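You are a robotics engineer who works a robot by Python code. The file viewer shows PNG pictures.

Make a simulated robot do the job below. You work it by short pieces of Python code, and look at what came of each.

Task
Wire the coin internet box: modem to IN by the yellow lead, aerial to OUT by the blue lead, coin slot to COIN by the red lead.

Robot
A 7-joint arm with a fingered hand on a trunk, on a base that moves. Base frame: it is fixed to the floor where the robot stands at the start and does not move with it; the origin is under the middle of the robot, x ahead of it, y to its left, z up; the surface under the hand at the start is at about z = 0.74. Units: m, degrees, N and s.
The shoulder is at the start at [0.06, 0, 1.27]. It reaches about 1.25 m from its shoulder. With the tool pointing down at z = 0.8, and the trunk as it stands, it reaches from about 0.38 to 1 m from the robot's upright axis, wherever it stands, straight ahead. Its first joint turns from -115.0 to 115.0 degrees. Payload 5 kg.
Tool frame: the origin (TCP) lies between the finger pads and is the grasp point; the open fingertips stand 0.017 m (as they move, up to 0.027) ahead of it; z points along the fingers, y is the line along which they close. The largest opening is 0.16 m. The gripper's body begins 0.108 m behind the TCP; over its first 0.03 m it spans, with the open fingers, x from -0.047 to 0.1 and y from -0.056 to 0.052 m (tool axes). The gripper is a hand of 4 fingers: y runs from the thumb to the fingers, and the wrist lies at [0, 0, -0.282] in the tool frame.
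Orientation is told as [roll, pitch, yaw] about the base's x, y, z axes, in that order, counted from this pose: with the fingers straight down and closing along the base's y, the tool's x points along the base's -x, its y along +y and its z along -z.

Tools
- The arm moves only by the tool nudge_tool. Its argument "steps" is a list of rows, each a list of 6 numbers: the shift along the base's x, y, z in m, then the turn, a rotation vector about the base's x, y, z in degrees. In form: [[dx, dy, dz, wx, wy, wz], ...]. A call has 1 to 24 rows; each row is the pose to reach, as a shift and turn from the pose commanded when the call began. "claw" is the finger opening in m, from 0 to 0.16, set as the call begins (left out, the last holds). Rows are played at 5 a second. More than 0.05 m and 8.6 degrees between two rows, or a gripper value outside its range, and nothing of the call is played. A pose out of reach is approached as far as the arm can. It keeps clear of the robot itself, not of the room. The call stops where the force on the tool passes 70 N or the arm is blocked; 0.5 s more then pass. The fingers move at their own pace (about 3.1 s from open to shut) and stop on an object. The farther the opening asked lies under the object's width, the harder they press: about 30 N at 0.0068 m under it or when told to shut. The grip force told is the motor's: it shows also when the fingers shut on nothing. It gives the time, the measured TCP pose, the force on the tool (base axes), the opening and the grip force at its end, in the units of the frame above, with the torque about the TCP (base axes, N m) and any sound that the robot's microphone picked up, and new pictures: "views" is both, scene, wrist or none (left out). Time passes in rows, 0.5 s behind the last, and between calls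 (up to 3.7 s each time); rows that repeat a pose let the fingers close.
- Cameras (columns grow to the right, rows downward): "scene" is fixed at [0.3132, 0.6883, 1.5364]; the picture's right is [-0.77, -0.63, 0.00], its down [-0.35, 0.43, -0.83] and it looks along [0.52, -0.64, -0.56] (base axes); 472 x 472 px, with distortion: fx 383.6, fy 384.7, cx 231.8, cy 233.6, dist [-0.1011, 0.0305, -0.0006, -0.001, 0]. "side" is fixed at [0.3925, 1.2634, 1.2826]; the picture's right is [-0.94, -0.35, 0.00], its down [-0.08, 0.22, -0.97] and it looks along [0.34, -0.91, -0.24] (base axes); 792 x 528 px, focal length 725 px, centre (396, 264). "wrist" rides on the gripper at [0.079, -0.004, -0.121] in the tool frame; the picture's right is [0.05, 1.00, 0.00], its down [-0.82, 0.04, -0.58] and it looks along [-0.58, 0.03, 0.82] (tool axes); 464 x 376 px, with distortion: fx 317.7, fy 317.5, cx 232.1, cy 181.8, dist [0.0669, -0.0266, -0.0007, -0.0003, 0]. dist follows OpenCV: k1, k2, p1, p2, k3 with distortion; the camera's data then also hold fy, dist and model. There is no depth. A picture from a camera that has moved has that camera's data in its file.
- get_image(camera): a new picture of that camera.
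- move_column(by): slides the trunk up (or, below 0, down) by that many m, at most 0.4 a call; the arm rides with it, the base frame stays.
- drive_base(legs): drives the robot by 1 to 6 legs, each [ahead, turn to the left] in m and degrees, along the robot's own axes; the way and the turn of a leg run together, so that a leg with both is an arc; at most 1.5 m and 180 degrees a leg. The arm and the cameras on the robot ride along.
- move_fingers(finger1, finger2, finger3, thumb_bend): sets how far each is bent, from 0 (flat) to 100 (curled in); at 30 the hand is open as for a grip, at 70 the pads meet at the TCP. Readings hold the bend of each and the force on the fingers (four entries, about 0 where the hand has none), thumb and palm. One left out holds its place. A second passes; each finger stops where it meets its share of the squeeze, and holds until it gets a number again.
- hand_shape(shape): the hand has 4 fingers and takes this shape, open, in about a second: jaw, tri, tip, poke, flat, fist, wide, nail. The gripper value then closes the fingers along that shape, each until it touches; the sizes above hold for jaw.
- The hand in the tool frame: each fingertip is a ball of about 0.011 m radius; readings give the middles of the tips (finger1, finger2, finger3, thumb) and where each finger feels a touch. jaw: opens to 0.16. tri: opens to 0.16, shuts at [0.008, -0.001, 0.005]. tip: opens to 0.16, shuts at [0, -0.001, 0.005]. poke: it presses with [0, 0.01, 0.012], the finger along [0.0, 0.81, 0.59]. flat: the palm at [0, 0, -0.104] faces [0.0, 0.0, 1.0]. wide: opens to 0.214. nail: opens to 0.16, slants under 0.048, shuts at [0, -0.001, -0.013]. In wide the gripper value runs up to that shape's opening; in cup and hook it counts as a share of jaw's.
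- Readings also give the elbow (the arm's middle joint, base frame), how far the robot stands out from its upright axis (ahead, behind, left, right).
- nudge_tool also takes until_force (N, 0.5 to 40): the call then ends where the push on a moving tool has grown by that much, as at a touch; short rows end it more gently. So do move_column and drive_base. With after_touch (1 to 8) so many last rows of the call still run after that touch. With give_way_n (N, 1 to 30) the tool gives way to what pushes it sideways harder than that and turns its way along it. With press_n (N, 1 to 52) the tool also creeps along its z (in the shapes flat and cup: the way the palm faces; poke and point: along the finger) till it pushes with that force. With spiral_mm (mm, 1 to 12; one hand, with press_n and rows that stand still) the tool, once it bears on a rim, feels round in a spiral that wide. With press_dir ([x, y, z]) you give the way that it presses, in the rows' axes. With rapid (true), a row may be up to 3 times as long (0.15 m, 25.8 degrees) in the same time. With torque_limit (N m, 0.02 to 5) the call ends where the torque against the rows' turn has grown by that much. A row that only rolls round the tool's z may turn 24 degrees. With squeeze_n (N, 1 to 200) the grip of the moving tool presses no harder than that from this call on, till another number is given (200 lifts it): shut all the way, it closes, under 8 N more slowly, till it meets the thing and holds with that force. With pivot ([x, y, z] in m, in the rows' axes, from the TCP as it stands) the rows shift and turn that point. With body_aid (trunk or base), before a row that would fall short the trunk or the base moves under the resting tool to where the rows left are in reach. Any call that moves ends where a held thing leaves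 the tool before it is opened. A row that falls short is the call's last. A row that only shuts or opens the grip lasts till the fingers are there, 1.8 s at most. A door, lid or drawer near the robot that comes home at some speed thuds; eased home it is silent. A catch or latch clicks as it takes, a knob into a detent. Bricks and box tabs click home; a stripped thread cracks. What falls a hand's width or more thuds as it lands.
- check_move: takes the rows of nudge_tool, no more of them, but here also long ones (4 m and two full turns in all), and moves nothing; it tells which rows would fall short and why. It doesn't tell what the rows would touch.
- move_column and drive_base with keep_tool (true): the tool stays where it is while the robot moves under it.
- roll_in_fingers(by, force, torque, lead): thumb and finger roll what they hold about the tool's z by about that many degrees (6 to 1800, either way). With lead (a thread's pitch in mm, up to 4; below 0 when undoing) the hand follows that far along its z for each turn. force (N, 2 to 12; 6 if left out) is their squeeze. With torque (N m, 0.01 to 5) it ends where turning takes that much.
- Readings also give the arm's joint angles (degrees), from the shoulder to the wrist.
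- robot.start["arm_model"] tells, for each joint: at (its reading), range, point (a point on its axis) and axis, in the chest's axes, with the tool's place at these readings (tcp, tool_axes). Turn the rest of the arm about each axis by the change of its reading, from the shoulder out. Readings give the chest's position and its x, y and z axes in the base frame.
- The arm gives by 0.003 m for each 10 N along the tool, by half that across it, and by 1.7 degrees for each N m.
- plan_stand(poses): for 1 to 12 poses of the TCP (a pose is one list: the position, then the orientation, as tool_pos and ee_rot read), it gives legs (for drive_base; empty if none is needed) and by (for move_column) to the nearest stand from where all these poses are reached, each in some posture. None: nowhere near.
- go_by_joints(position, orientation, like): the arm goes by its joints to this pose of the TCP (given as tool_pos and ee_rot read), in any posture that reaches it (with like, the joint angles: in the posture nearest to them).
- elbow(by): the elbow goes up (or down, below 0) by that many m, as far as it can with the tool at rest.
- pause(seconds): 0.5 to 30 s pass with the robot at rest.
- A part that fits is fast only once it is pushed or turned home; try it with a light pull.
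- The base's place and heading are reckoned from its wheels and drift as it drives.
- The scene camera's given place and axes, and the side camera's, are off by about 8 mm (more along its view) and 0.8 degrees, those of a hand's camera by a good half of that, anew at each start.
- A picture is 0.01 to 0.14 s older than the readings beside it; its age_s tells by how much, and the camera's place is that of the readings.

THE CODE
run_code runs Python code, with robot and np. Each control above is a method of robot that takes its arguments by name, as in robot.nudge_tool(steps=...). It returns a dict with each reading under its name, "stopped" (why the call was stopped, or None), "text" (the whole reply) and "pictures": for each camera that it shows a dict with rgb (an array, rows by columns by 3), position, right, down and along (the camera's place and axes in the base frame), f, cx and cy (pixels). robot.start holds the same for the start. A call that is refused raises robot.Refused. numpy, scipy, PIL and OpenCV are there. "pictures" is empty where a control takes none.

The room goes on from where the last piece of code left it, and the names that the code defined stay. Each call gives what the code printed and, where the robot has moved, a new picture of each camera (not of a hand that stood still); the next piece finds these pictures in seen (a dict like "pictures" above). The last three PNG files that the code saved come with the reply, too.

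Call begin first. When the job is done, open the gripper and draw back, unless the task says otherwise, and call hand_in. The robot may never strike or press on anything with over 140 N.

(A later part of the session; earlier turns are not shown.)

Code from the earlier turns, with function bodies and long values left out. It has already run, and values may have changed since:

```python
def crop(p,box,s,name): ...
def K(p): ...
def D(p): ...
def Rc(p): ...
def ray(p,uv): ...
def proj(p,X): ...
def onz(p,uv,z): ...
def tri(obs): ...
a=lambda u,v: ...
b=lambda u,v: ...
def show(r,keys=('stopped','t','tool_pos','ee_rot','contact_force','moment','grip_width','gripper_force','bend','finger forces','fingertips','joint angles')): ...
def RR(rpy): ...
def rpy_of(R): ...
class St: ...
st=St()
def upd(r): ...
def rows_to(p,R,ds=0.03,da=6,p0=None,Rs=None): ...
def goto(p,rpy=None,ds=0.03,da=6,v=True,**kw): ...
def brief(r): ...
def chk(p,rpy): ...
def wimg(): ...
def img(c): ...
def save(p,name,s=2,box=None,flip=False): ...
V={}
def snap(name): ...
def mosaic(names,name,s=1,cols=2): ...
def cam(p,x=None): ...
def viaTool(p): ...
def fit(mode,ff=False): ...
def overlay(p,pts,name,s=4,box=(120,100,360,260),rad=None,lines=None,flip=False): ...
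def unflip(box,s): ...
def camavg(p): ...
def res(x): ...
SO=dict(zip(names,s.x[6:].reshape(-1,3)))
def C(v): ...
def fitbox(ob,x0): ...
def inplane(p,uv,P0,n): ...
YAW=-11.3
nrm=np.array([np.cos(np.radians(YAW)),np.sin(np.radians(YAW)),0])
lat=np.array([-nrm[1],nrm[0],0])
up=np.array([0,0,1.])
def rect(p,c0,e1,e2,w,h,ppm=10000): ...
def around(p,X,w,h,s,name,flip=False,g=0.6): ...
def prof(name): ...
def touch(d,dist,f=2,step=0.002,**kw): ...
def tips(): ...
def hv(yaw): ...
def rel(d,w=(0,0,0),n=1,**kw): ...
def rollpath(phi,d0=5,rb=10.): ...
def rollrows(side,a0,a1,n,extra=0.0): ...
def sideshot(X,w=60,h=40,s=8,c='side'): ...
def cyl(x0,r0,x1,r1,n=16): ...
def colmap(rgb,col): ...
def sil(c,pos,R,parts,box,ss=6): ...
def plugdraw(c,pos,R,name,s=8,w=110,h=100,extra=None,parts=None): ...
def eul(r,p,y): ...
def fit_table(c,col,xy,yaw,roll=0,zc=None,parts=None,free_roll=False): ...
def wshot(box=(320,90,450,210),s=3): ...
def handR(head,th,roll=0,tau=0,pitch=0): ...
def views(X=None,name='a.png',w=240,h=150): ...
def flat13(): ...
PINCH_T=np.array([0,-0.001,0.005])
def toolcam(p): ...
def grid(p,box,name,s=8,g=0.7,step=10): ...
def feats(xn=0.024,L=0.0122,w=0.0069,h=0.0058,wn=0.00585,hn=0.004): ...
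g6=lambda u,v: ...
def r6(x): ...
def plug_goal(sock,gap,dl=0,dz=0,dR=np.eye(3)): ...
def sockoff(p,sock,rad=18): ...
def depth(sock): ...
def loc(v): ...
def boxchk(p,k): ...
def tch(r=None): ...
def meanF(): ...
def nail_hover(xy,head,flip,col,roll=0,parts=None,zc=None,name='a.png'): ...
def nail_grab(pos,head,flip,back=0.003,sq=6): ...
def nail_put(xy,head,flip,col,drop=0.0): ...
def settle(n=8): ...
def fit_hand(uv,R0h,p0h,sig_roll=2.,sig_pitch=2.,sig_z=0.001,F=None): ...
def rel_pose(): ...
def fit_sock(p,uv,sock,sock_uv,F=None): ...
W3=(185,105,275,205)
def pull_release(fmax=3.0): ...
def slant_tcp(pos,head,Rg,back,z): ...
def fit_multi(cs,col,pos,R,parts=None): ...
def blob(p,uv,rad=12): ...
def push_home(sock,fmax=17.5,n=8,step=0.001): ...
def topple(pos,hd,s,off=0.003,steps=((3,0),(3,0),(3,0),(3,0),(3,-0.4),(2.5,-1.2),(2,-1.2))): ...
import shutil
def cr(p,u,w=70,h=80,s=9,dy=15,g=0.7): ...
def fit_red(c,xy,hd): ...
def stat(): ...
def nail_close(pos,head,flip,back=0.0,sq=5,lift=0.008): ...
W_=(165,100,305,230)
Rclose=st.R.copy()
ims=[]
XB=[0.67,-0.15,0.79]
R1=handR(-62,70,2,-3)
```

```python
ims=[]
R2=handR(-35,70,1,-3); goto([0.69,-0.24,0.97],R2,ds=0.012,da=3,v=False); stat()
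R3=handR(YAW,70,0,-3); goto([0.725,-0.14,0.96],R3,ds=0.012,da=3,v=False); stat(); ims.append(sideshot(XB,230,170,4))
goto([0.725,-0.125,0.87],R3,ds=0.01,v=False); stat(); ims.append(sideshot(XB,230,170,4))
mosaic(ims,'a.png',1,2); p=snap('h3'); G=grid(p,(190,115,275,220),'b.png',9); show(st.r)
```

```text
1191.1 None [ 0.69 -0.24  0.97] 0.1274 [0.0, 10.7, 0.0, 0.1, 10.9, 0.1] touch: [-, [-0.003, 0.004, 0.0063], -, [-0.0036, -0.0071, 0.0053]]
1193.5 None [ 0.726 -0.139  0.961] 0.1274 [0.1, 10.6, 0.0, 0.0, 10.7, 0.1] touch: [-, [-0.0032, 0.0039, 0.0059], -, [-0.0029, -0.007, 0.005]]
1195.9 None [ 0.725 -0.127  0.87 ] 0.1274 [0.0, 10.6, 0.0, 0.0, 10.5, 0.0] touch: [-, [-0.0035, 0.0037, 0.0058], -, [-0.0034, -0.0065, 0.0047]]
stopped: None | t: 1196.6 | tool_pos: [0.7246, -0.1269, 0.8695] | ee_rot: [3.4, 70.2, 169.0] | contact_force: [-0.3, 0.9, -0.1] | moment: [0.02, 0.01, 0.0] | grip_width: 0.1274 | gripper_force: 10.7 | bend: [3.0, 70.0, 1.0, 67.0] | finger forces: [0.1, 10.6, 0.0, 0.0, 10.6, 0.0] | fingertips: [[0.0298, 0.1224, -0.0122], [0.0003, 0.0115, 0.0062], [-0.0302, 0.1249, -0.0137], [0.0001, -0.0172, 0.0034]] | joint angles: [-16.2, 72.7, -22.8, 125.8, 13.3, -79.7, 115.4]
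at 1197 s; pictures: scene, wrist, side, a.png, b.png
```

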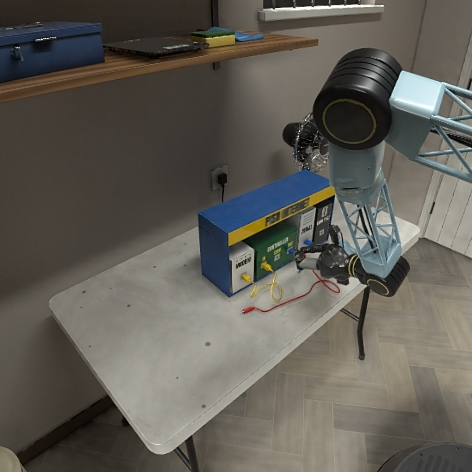

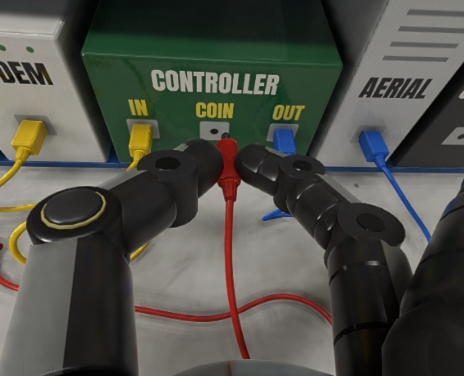

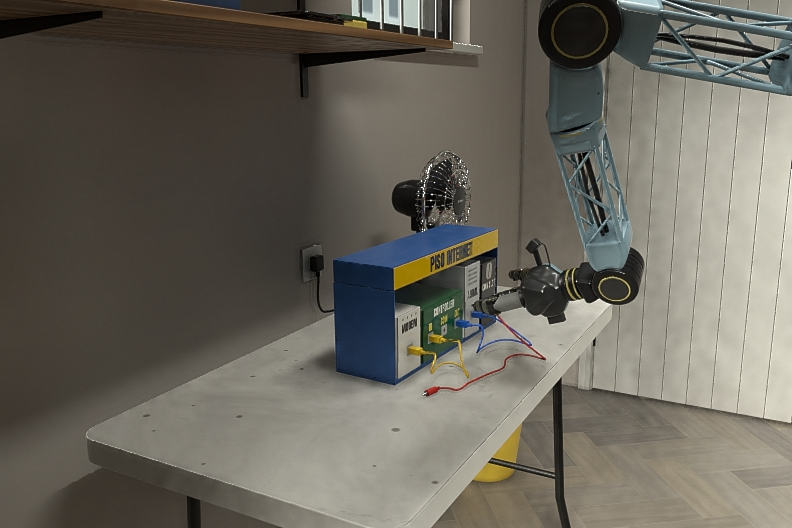

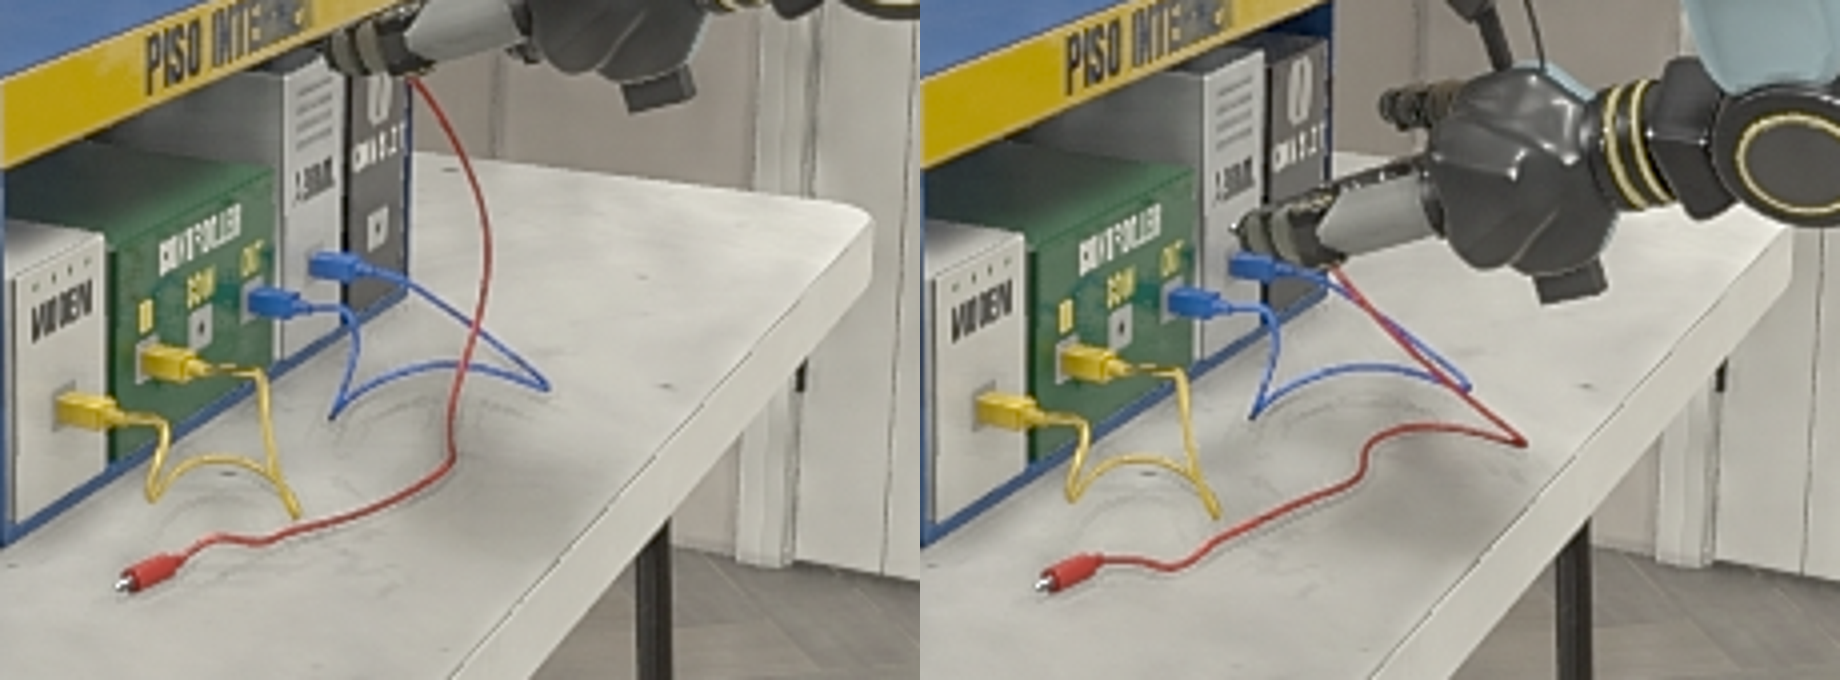

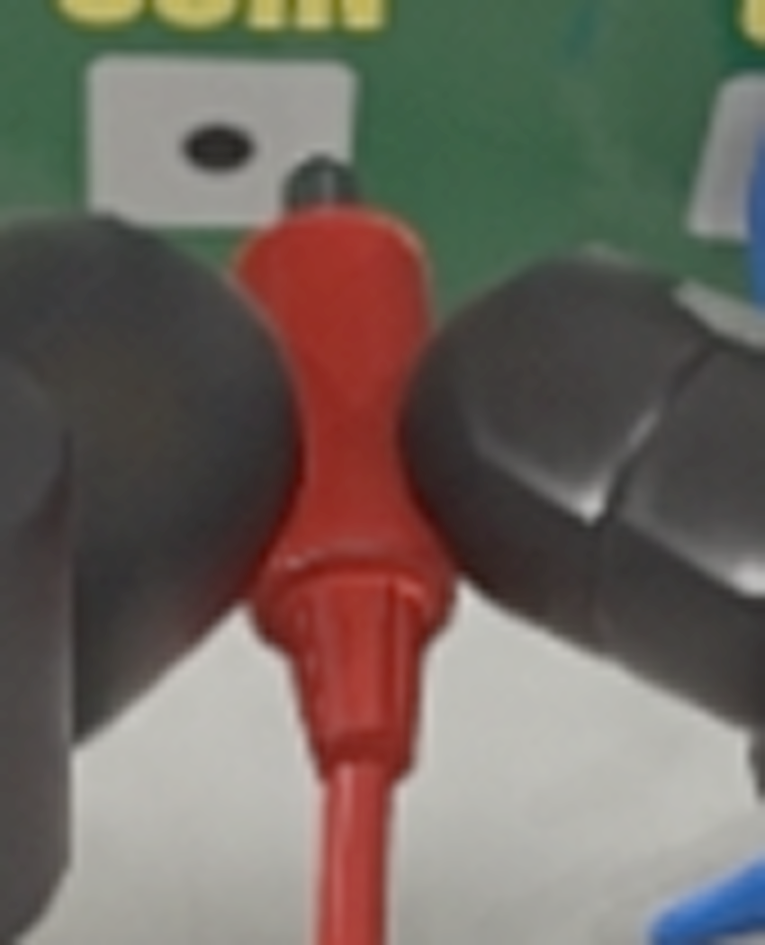

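```python
FR=np.array([[0.0195,0,0],[0.0133,0,0],[-0.012,0,0],[-0.022,0,0]])
RB2=cyl(-0.012,0.0061,0.0133,0.0061); RRf2=cyl(-0.022,0.0028,-0.012,0.0042); RT2=np.vstack([cyl(0.0133,0.00275,0.0195,0.00275),cyl(0.0212,0.0021,0.0222,0.0004)])
uv=[G(321,198),G(333,271),G(354,607),G(362,762)]
R0h=Rclose.T@eul(0,0,-79); p0h=PINCH_T+R0h@[0.0055,0,-0.0047]
ph,Rh=fit_hand(uv,R0h,p0h,sig_roll=0.1,sig_pitch=1.5,sig_z=0.0006,F=FR)
print('pinch in plug frame',Rh.T@(PINCH_T-ph)*1000)
tc=dict(toolcam(V['s1'])); tc['rgb']=p['rgb']
plugdraw(tc,ph,Rh,'a.png',parts=[(q,(0,255,0)) for q in (RB2,RRf2,RT2)])
XN=0.0222
# roll about the plug's axis is free: level the hand
def level():
    global Rh
    yt=np.array([0,1.,0]); ax=Rh[:,0]; yy=-(yt-ax*(yt@ax)); yy/=np.linalg.norm(yy); Rh=np.c_[ax,yy,np.cross(ax,yy)]
level(); pg,Rt=plug_goal('coin',0.03); print(pg,Rt[:,2],Rt[:,1])
```

```text
fit [-0.7839  0.9331  0.1304] [-0.     -1.1436  0.9841] 0.9630158307219716
pinch in plug frame [-4.6393 -0.852   4.6631]
[ 0.7546 -0.1276  0.8054] [ 0.9103 -0.2503 -0.3297] [-0.2652 -0.9642 -0.    ]
at 1197 s; pictures: a.png
```

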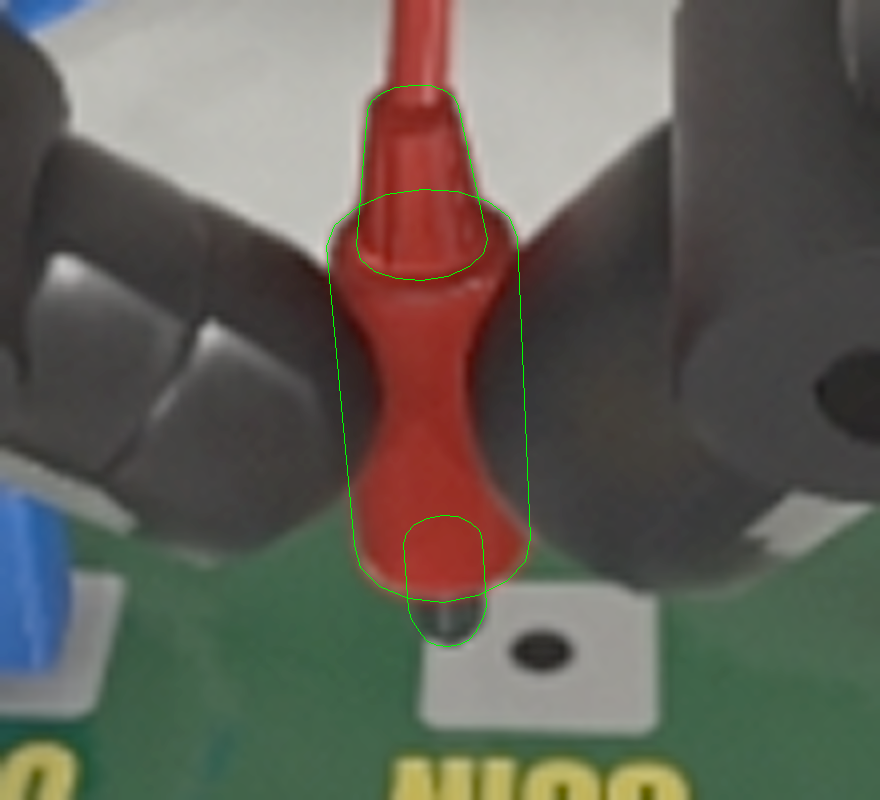

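```python
pg,Rt=plug_goal('coin',0.045,dz=0.012); goto(pg,Rt,ds=0.008,da=3,v=False); stat()
pg,Rt=plug_goal('coin',0.03,dz=0.001); r=goto(pg,Rt,ds=0.005,v=False,until_force=4); stat()
pg,Rt=plug_goal('coin',0.014,dz=0.001); r=goto(pg,Rt,ds=0.004,v=False,until_force=4); stat()
p=snap('i1'); d=sockoff(p,'coin',9); print(depth('coin')); G=grid(p,(190,80,280,210),'a.png',8)
mosaic([sideshot(SO['coin']-nrm*0.05,110,80,7),sideshot(SO['coin']-nrm*0.05,110,80,7,'scene')],'b.png',1,2)
```

```text
1198.3 None [ 0.739 -0.125  0.819] 0.1274 [0.1, 10.5, 0.1, 0.0, 10.6, 0.0] touch: [-, [-0.0029, 0.004, 0.0062], -, [-0.0027, -0.0073, 0.0053]]
1199.6 None [ 0.756 -0.127  0.805] 0.1274 [0.0, 10.5, 0.1, 0.0, 10.6, 0.1] touch: [-, [-0.0032, 0.0035, 0.006], -, [-0.0023, -0.0075, 0.0045]]
1200.8 None [ 0.769 -0.131  0.806] 0.1274 [0.0, 10.6, 0.0, 0.0, 10.6, 0.1] touch: [-, [-0.0032, 0.0041, 0.0063], -, [-0.003, -0.0069, 0.0051]]
uv [224.1918 112.4315] pred [223.3921 116.0162] area 78.30555555555556 to go: gap,left,up (mm) [14.5879  0.0774  1.9594] plug rpy [-0.0151  0.1646  0.2286]
[-14.7  -0.1   0.6]
at 1201 s; pictures: scene, wrist, side, a.png, b.png
```

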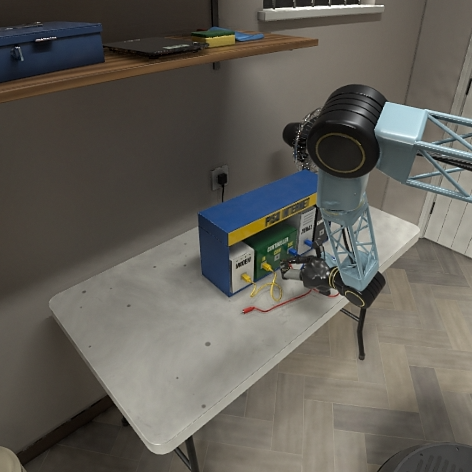

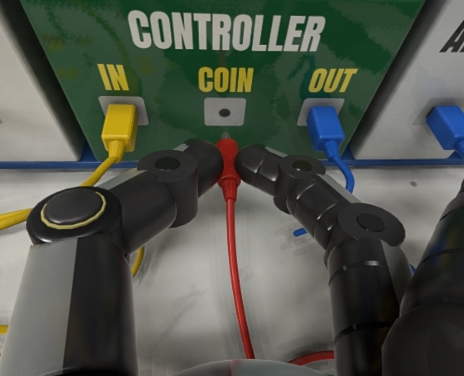

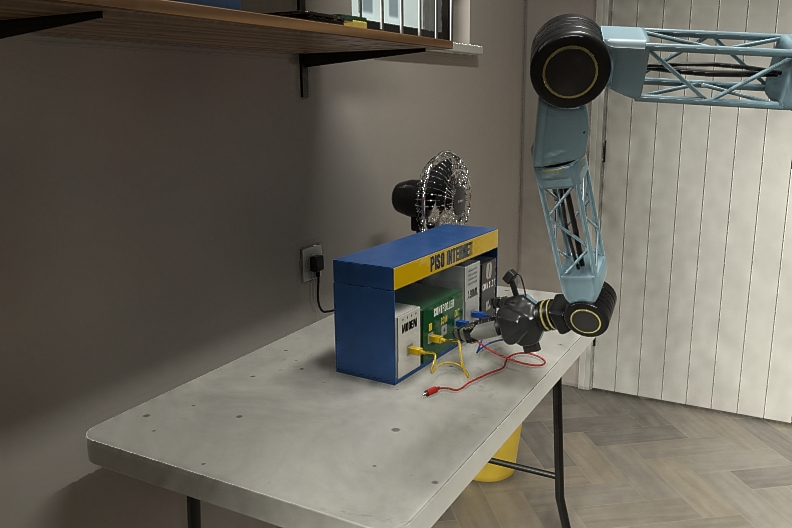

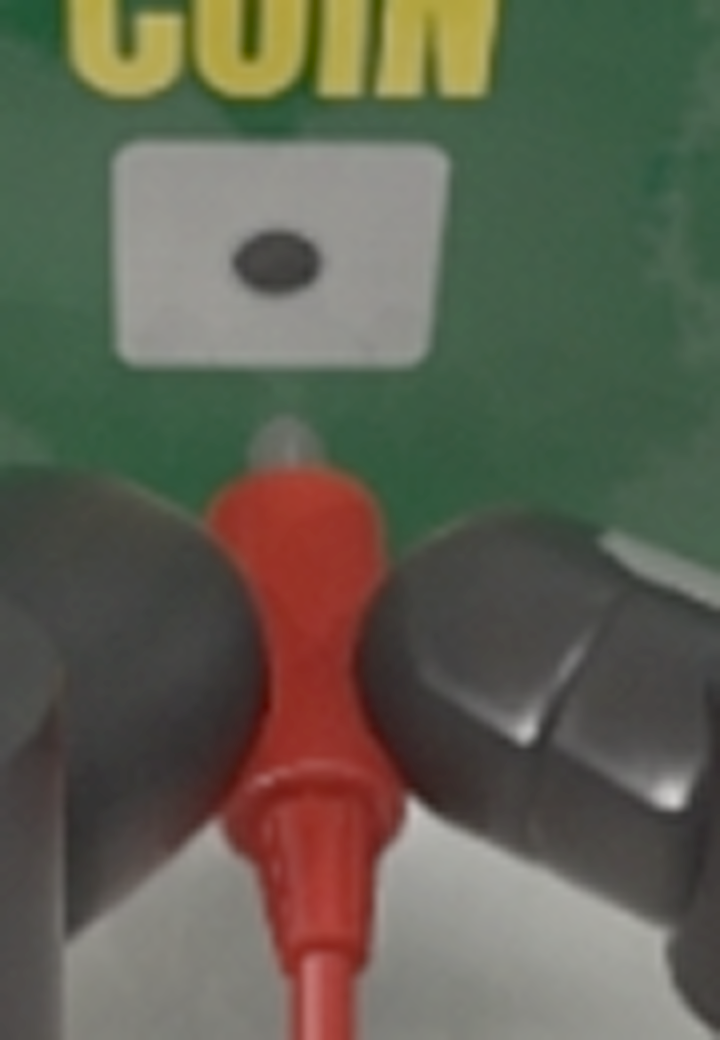

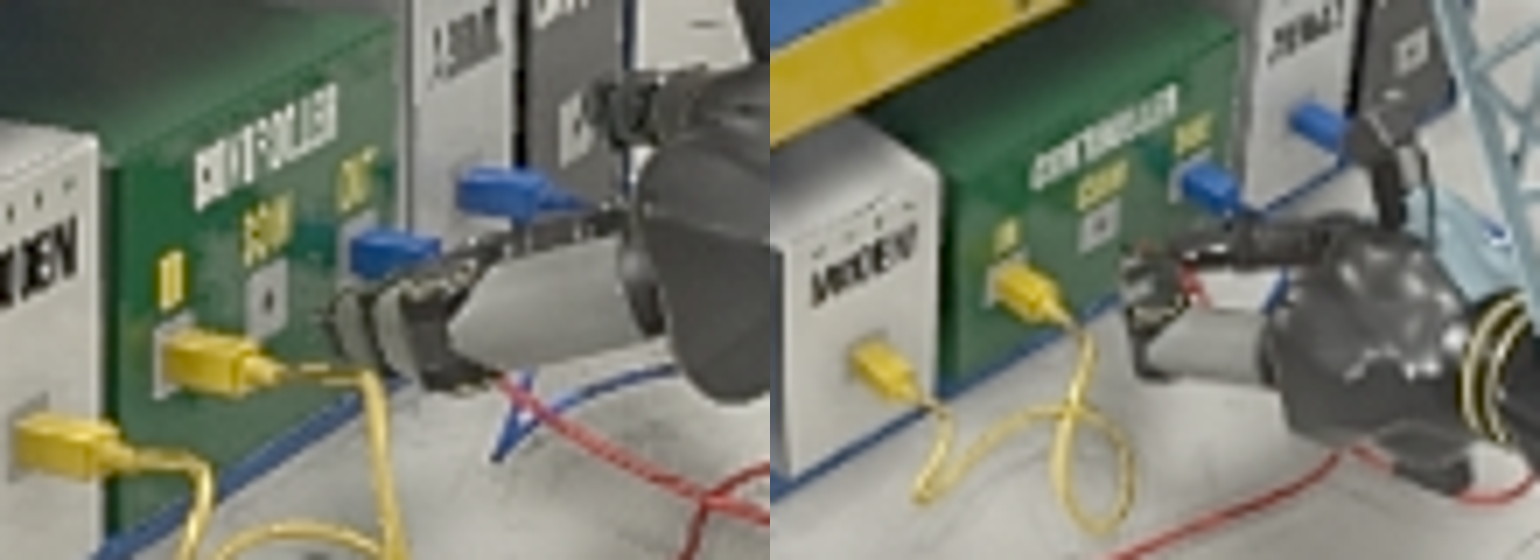

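```python
d[2]=0.0013
rel(d-nrm*0.003,n=4); p=snap('i2'); ims=[wshot(W3,5)]
print(depth('coin'),meanF())
r=touch(nrm,0.012,3,0.0007); print(depth('coin'),loc(r['contact_force'])); stat(); ims.append(wshot(W3,5)); print(meanF())
mosaic(ims,'a.png',1,2); p=snap('i3'); G=grid(p,(190,100,280,210),'b.png',9)
```

```text
[-3.9  0.4  1.3] [-0.17 -0.06 -0.39]
[2.8 1.2 2.8] [-0.33  0.14  0.4 ]
1206.4 stopped in row 12: the force on the tool changed by as much as was asked; the commanded pose now lies on the row's line, as far along as the tool got [ 0.787 -0.133  0.808] 0.1277 [0.0, 11.2, 0.1, 0.0, 10.9, 0.0] touch: [-, [-0.0035, 0.0042, 0.0064], -, [-0.0034, -0.0074, 0.0049]]
[-0.5  -0.11  0.09]
at 1208 s; pictures: scene, wrist, side, a.png, b.png
```

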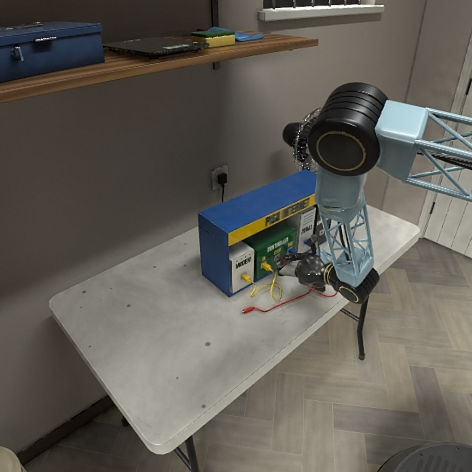

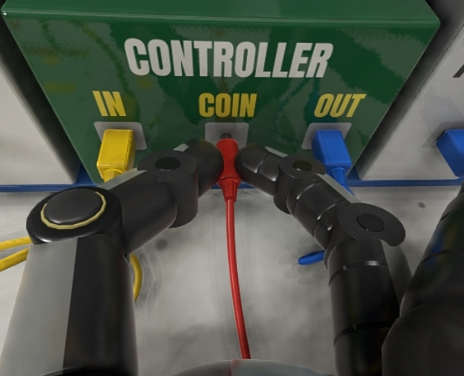

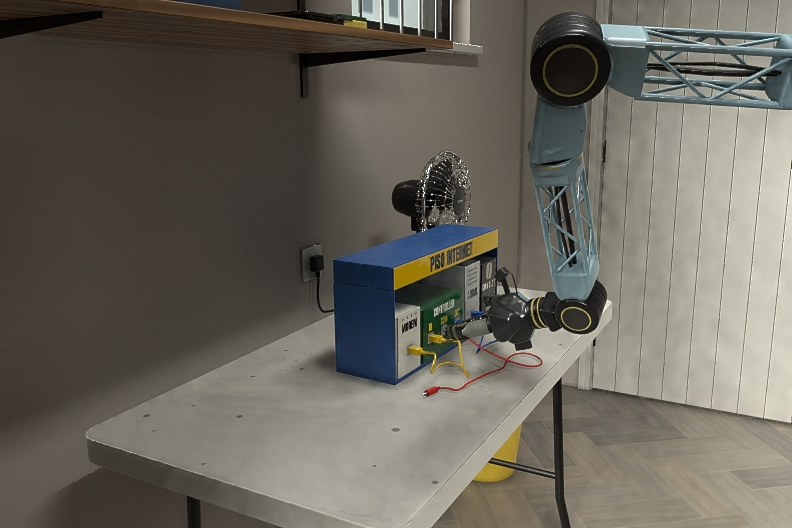

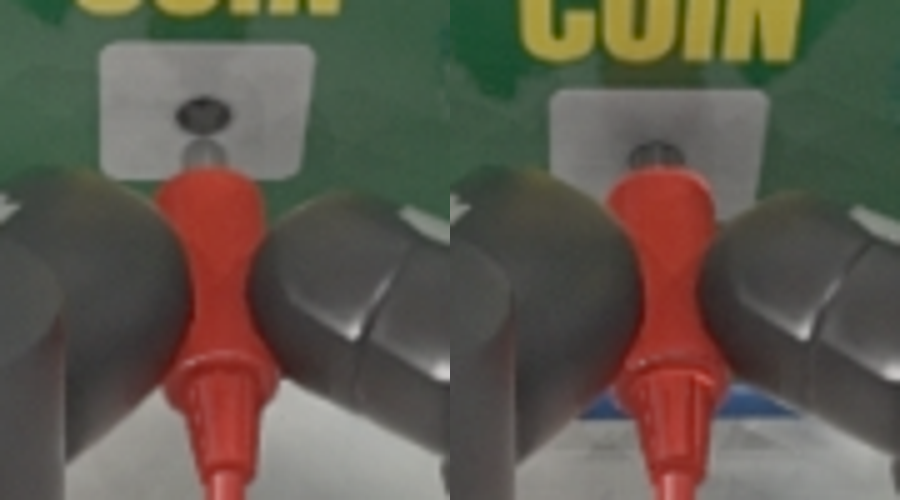

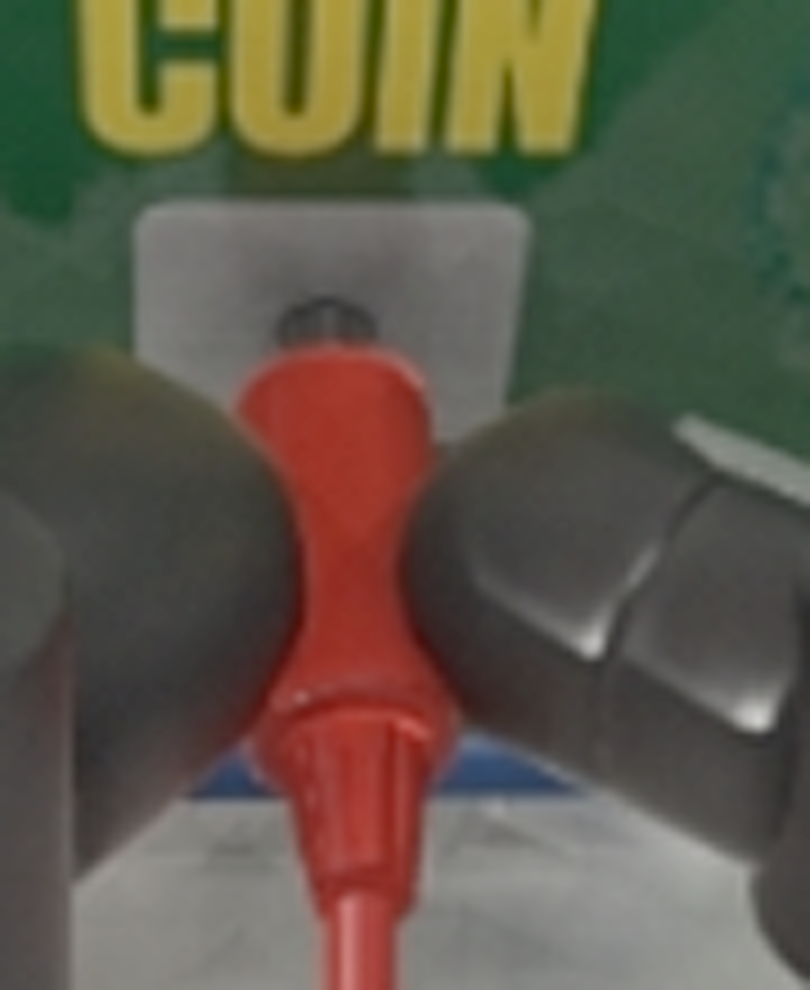

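```python
ims=[]
for i in range(6):
    r=rel(nrm*0.001); h=[l for l in tch() if 'heard' in l]; f=meanF(); h+=[l for l in tch() if 'heard' in l]
    print(depth('coin'),f,h,st.r['finger forces']); ims.append(wshot(W3,4))
    if h or -f[0]>4.5 or abs(f[1])>2 or abs(f[2])>2: break
mosaic(ims,'a.png',1,len(ims)); stat()
```

```text
[2.9 1.2 2.5] [-2.03 -0.75 -0.15] [] [0.0, 11.3, 0.0, 0.0, 11.0, 0.1]
[3.2 1.3 2.5] [-3.45 -0.37  0.42] [] [0.0, 11.6, 0.0, 0.1, 11.3, 0.0]
[3.  1.3 2.8] [-4.04 -0.93  0.34] [] [0.0, 12.2, 0.1, 0.1, 11.1, 0.0]
[3.5 1.  3.6] [-4.81 -0.82  0.22] [] [0.1, 12.2, 0.0, 0.1, 11.5, 0.0]
1211.8 None [ 0.788 -0.133  0.809] 0.1276 [0.1, 12.2, 0.0, 0.1, 11.5, 0.0] touch: [-, [-0.0028, 0.0033, 0.006], -, [-0.0029, -0.0066, 0.0047]]
at 1212 s; pictures: scene, wrist, side, a.png
```

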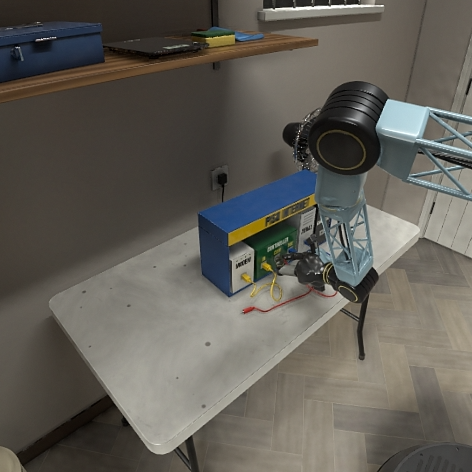

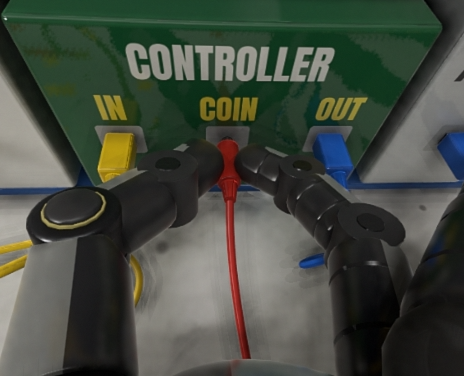

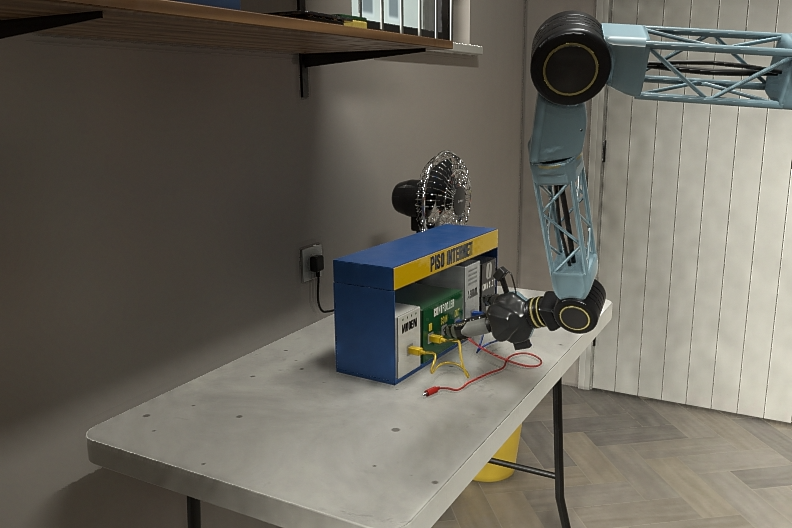

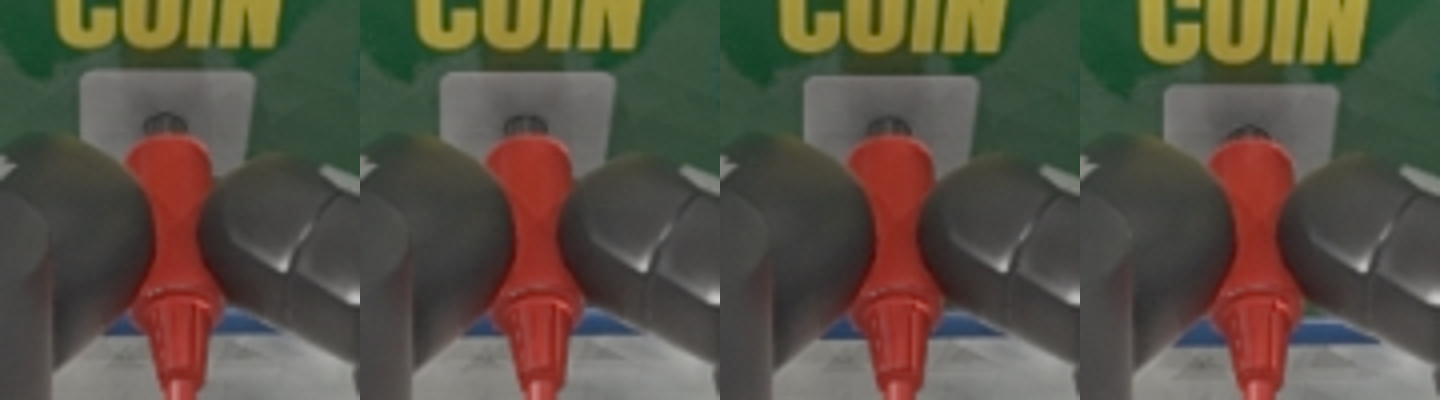

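```python
ims=[]
for dv in (-lat*0.0009,-up*0.0008,-up*0.0007):
    r=rel(dv); h=[l for l in tch() if 'heard' in l]; f=meanF(); h+=[l for l in tch() if 'heard' in l]
    print(depth('coin'),f,h,st.r['finger forces']); ims.append(wshot(W3,4))
mosaic(ims,'a.png',1,len(ims)); stat(); p=snap('i4'); G=grid(p,(190,100,280,210),'b.png',9)
```

```text
[3.8 0.2 1.5] [-5.35 -0.23  0.48] [] [0.1, 12.4, 0.1, 0.1, 12.1, 0.0]
[5.  0.6 1. ] [-4.63 -0.55  0.84] [] [0.0, 12.4, 0.0, 0.0, 11.8, 0.1]
[5.  0.6 1. ] [-4.31 -0.36  0.64] [] [0.0, 12.2, 0.0, 0.1, 11.9, 0.0]
1215.0 None [ 0.789 -0.134  0.806] 0.1278 [0.0, 12.2, 0.0, 0.1, 11.9, 0.0] touch: [-, [-0.0031, 0.0043, 0.0069], -, [-0.0042, -0.0074, 0.0052]]
at 1216 s; pictures: scene, wrist, side, a.png, b.png
```

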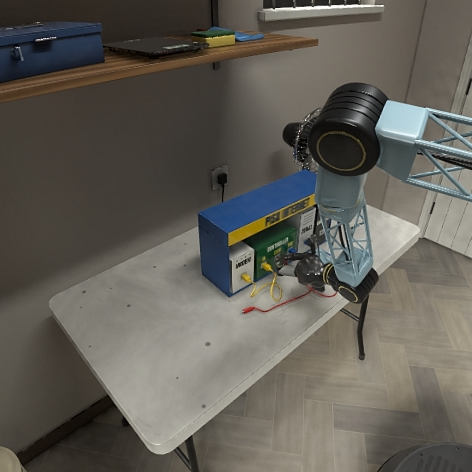

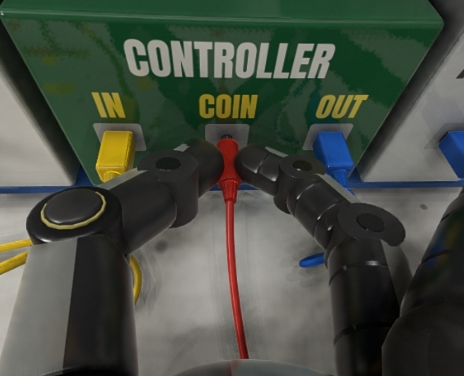

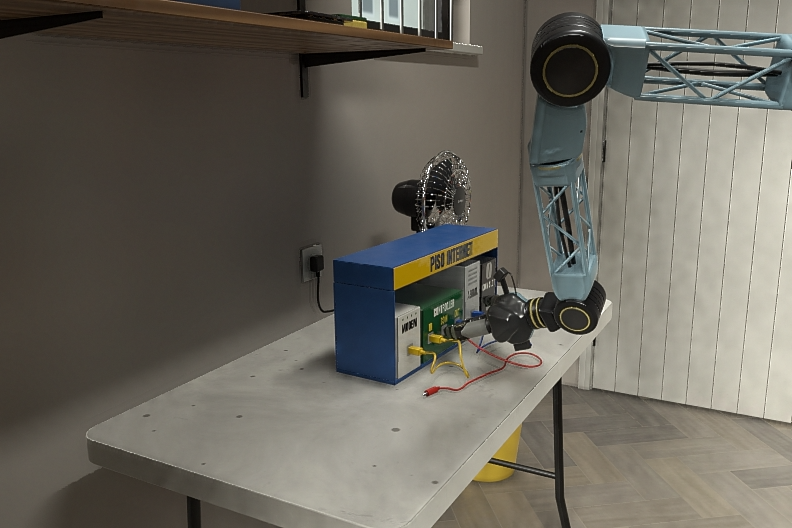

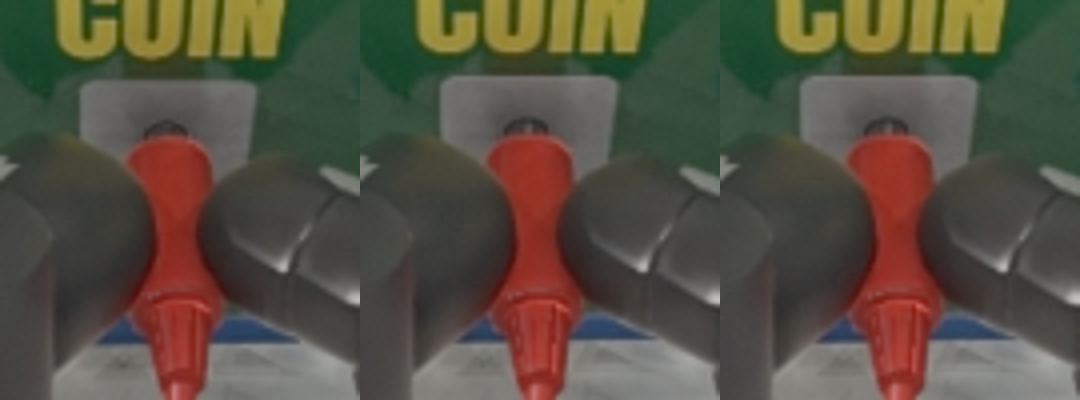

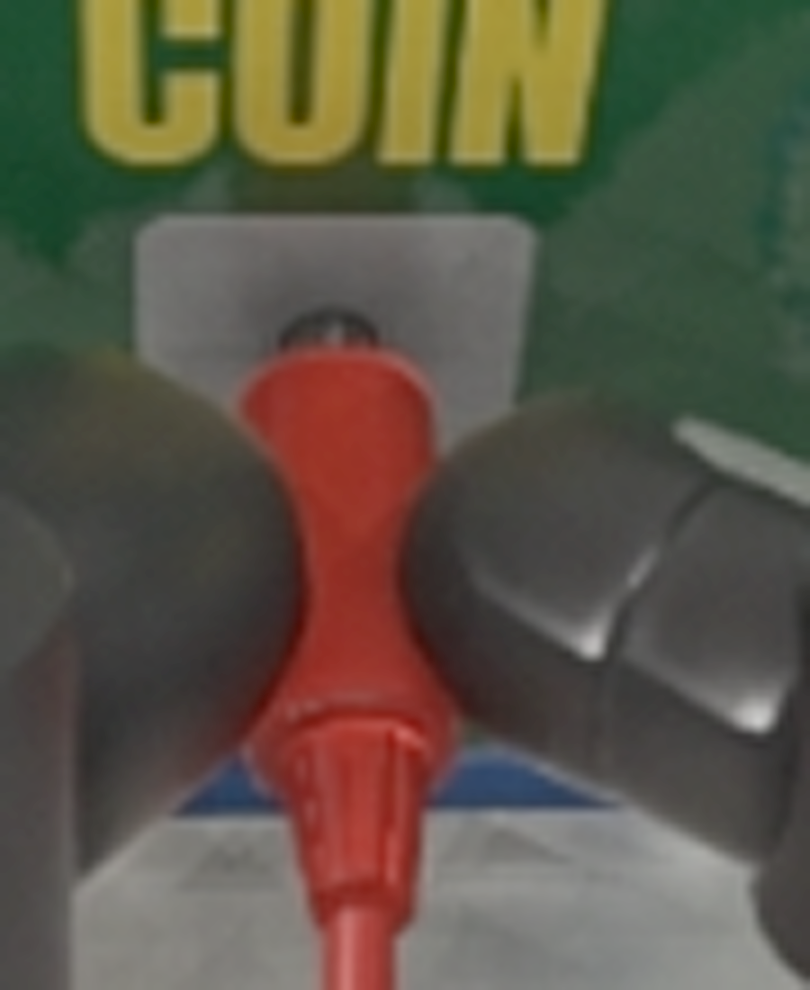

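```python
def push_red(sock,fmax=11,n=8,step=0.001):
    ims=[]
    for i in range(n):
        r=rel(nrm*step); h=[l for l in tch() if 'heard' in l]; f=meanF(); h+=[l for l in tch() if 'heard' in l]
        print(depth(sock),f,h,st.r['finger forces'],st.r['text'][st.r['text'].find('touch:'):].split('\n')[0][7:90]); ims.append(wshot(W3,4))
        if h or -f[0]>fmax or abs(f[1])>2.5 or abs(f[2])>3: break
    mosaic(ims,'a.png',1,min(4,len(ims))); return h
push_red('coin')
```

```text
[5.4 0.7 0.8] [-6.8  -0.84  1.  ] [] [0.1, 12.7, 0.0, 0.0, 12.3, 0.0] [-, [-0.0026, 0.0048, 0.0051], -, [-0.0031, -0.0067, 0.0056]]
[ 4.6 -0.8  2.4] [-7.82 -0.43  1.33] [] [0.0, 13.1, 0.0, 0.0, 12.8, 0.1] [-, [-0.0026, 0.0047, 0.0066], -, [-0.0035, -0.0073, 0.0054]]
[ 5.8 -0.   0.1] [-8.49 -0.08  1.52] [] [0.0, 13.3, 0.0, 0.0, 13.3, 0.0] [-, [-0.0036, 0.0044, 0.0061], -, [-0.0029, -0.0069, 0.0052]]
[6.3 0.2 0.3] [-9.81 -0.68  1.6 ] [] [0.1, 14.0, 0.1, 0.0, 13.3, 0.0] [-, [-0.0019, 0.0033, 0.0063], -, [-0.0037, -0.0072, 0.0046]]
[6.9 0.7 0.2] [-9.58 -0.25  1.63] [] [0.0, 14.1, 0.1, 0.1, 13.8, 0.0] [-, [-0.0018, 0.0036, 0.0065], -, [-0.0036, -0.0067, 0.0053]]
[9.2 1.4 0.2] [-9.28 -0.47  2.24] [] [0.0, 14.3, 0.0, 0.0, 14.2, 0.0] [-, [-0.0017, 0.0037, 0.006], -, [-0.003, -0.007, 0.005]]
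[9.3 1.3 0.2] [-9.29 -0.09  2.23] [] [0.0, 14.4, 0.0, 0.0, 14.1, 0.1] [-, [-0.0014, 0.0039, 0.0059], -, [-0.0029, -0.0071, 0.0052]]
[9.8 1.7 1. ] [-8.97 -0.44  1.89] ['heard: snap'] [0.0, 14.3, 0.1, 0.0, 13.9, 0.0] [-, [-0.003, 0.0042, 0.0056], -, [-0.0033, -0.0072, 0.0049]]
at 1224 s; pictures: scene, wrist, side, a.png
```

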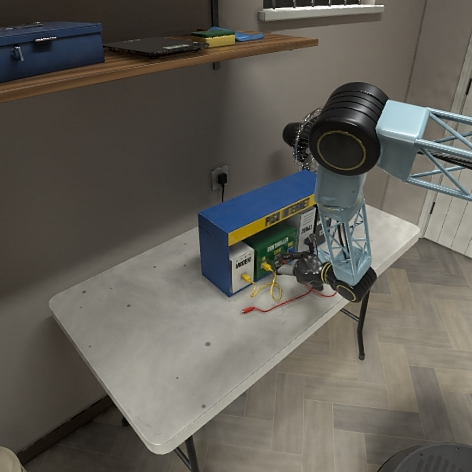

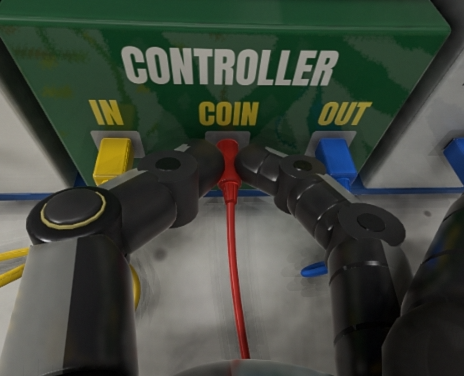

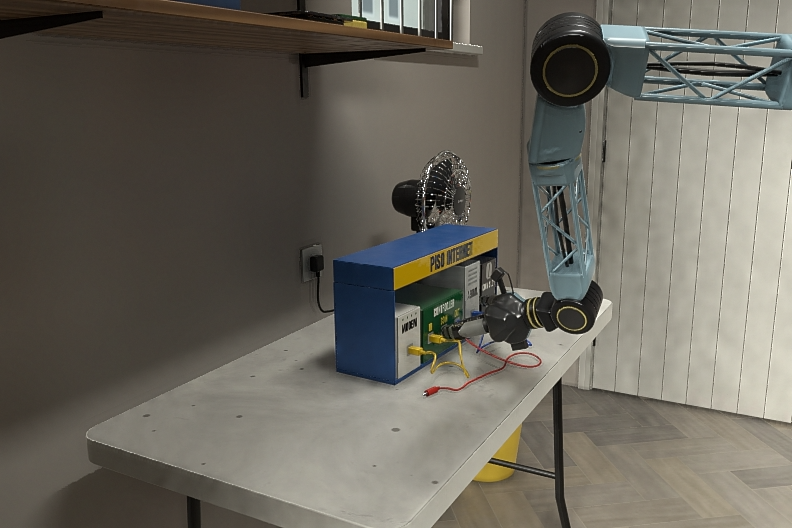

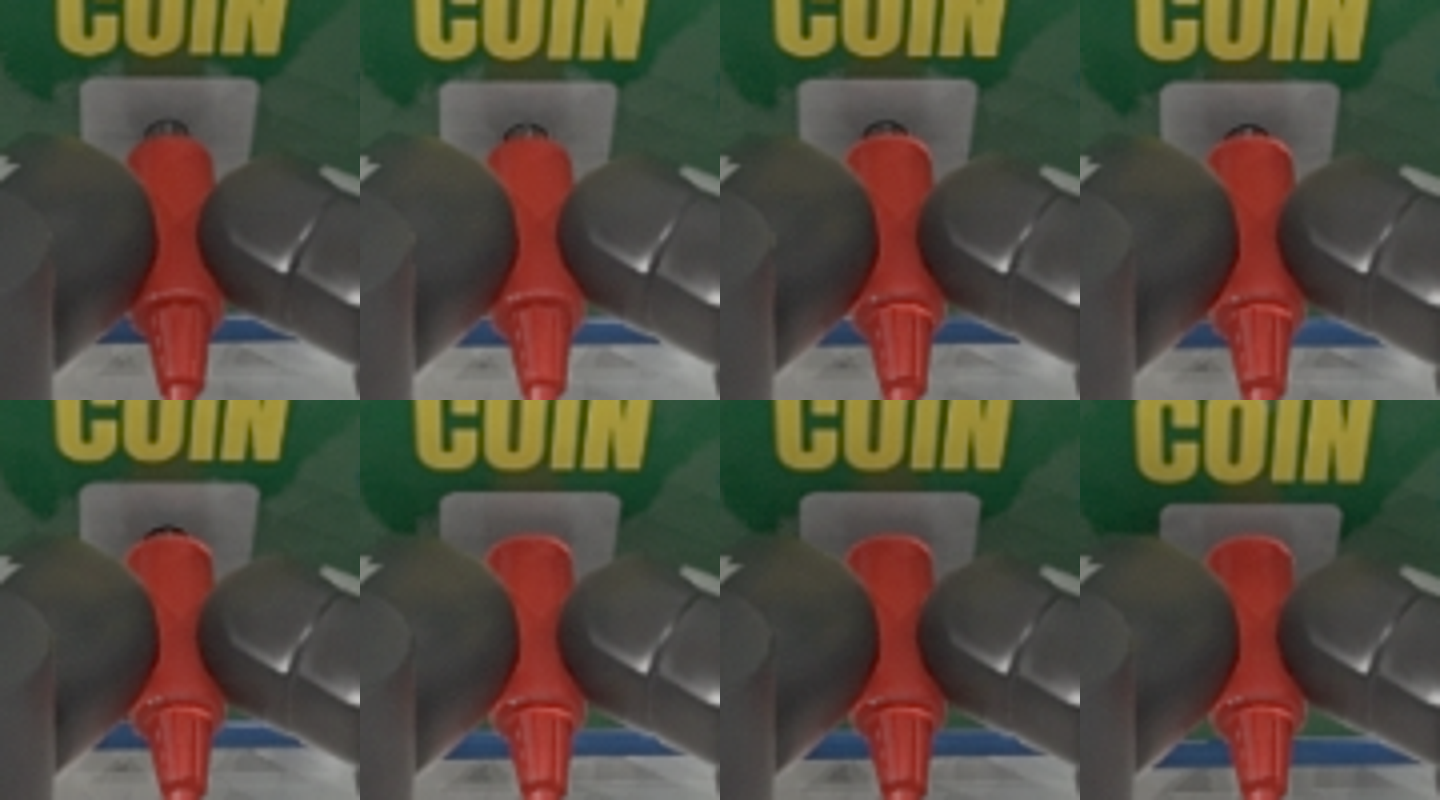

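```python
push_red('coin',fmax=11.5,n=3); shutil.copy('a.png','b.png')
def pull_release2(fmax=2.5,claw=0.021):
    p0=st.p.copy()
    for i in range(12):
        rel(-nrm*0.001); f=meanF(); print(round((st.p-p0)@nrm*1000,1),f,[l for l in tch() if 'heard' in l])
        if f[0]>fmax: break
    ims=[wshot(W3,4)]
    rel(nrm*0.0012,n=2); print(meanF())
    upd(robot.nudge_tool(steps=[[0]*6]*6,claw=claw)); stat(); ims.append(wshot(W3,4))
    rel(-nrm*0.022+up*0.012,n=4); stat(); ims.append(wshot(W3,4))
    rel(-nrm*0.02+up*0.03,n=4); stat(); ims.append(wshot(W3,4)); mosaic(ims,'a.png',1,4)
    rel(-nrm*0.04+up*0.07,n=5)
pull_release2(); show(st.r)
```

```text
[9.2 0.2 0.8] [-9.59  0.54  1.99] [] [0.0, 13.9, 0.1, 0.0, 14.4, 0.0] [-, [-0.0031, 0.0044, 0.0059], -, [-0.0036, -0.0077, 0.005]]
[9.6 0.4 0.7] [-11.72   0.07   3.46] [] [0.0, 14.8, 0.0, 0.0, 14.9, 0.0] [-, [-0.0027, 0.0047, 0.006], -, [-0.0023, -0.0074, 0.0048]]
-0.0 [-10.49  -0.64   3.29] []
-0.1 [-9.62 -0.79  3.3 ] []
-0.3 [-6.96 -0.3   2.87] []
-0.4 [-6.1   0.25  3.14] []
-0.6 [-3.47  0.09  2.6 ] []
-0.8 [-1.89 -0.8   2.54] []
-0.3 [-0.01  0.03  2.81] []
-0.6 [ 1.45 -0.53  2.1 ] []
0.1 [2.99 0.28 1.13] []
[ 3.2  -0.11  0.78]
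1238.0 None [ 0.792 -0.135  0.806] 0.0197 [0.0, 0.0, 0.0, 0.1, 0.0, 0.1] ]
1239.2 None [ 0.771 -0.13   0.819] 0.0197 [0.0, 0.1, 0.0, 0.0, 0.1, 0.0] ]
1240.5 None [ 0.751 -0.126  0.848] 0.0197 [0.1, 0.0, 0.0, 0.0, 0.0, 0.1] ]
stopped: None | t: 1242.0 | tool_pos: [0.7105, -0.1193, 0.918] | ee_rot: [0.1, 70.4, 164.9] | contact_force: [-0.8, -0.6, 0.0] | moment: [0.02, -0.01, -0.01] | grip_width: 0.0197 | gripper_force: 0.1 | bend: [1.0, 65.0, 1.0, 65.0] | finger forces: [0.1, 0.0, 0.1, 0.0, 0.0, 0.1] | fingertips: [[0.0297, 0.1248, -0.0153], [0.0, 0.021, 0.0074], [-0.0306, 0.1255, -0.0155], [0.0004, -0.0224, 0.0043]] | joint angles: [-17.0, 67.0, -22.9, 131.0, 13.0, -79.6, 115.6]
at 1242 s; pictures: scene, wrist, side, b.png, a.png
```

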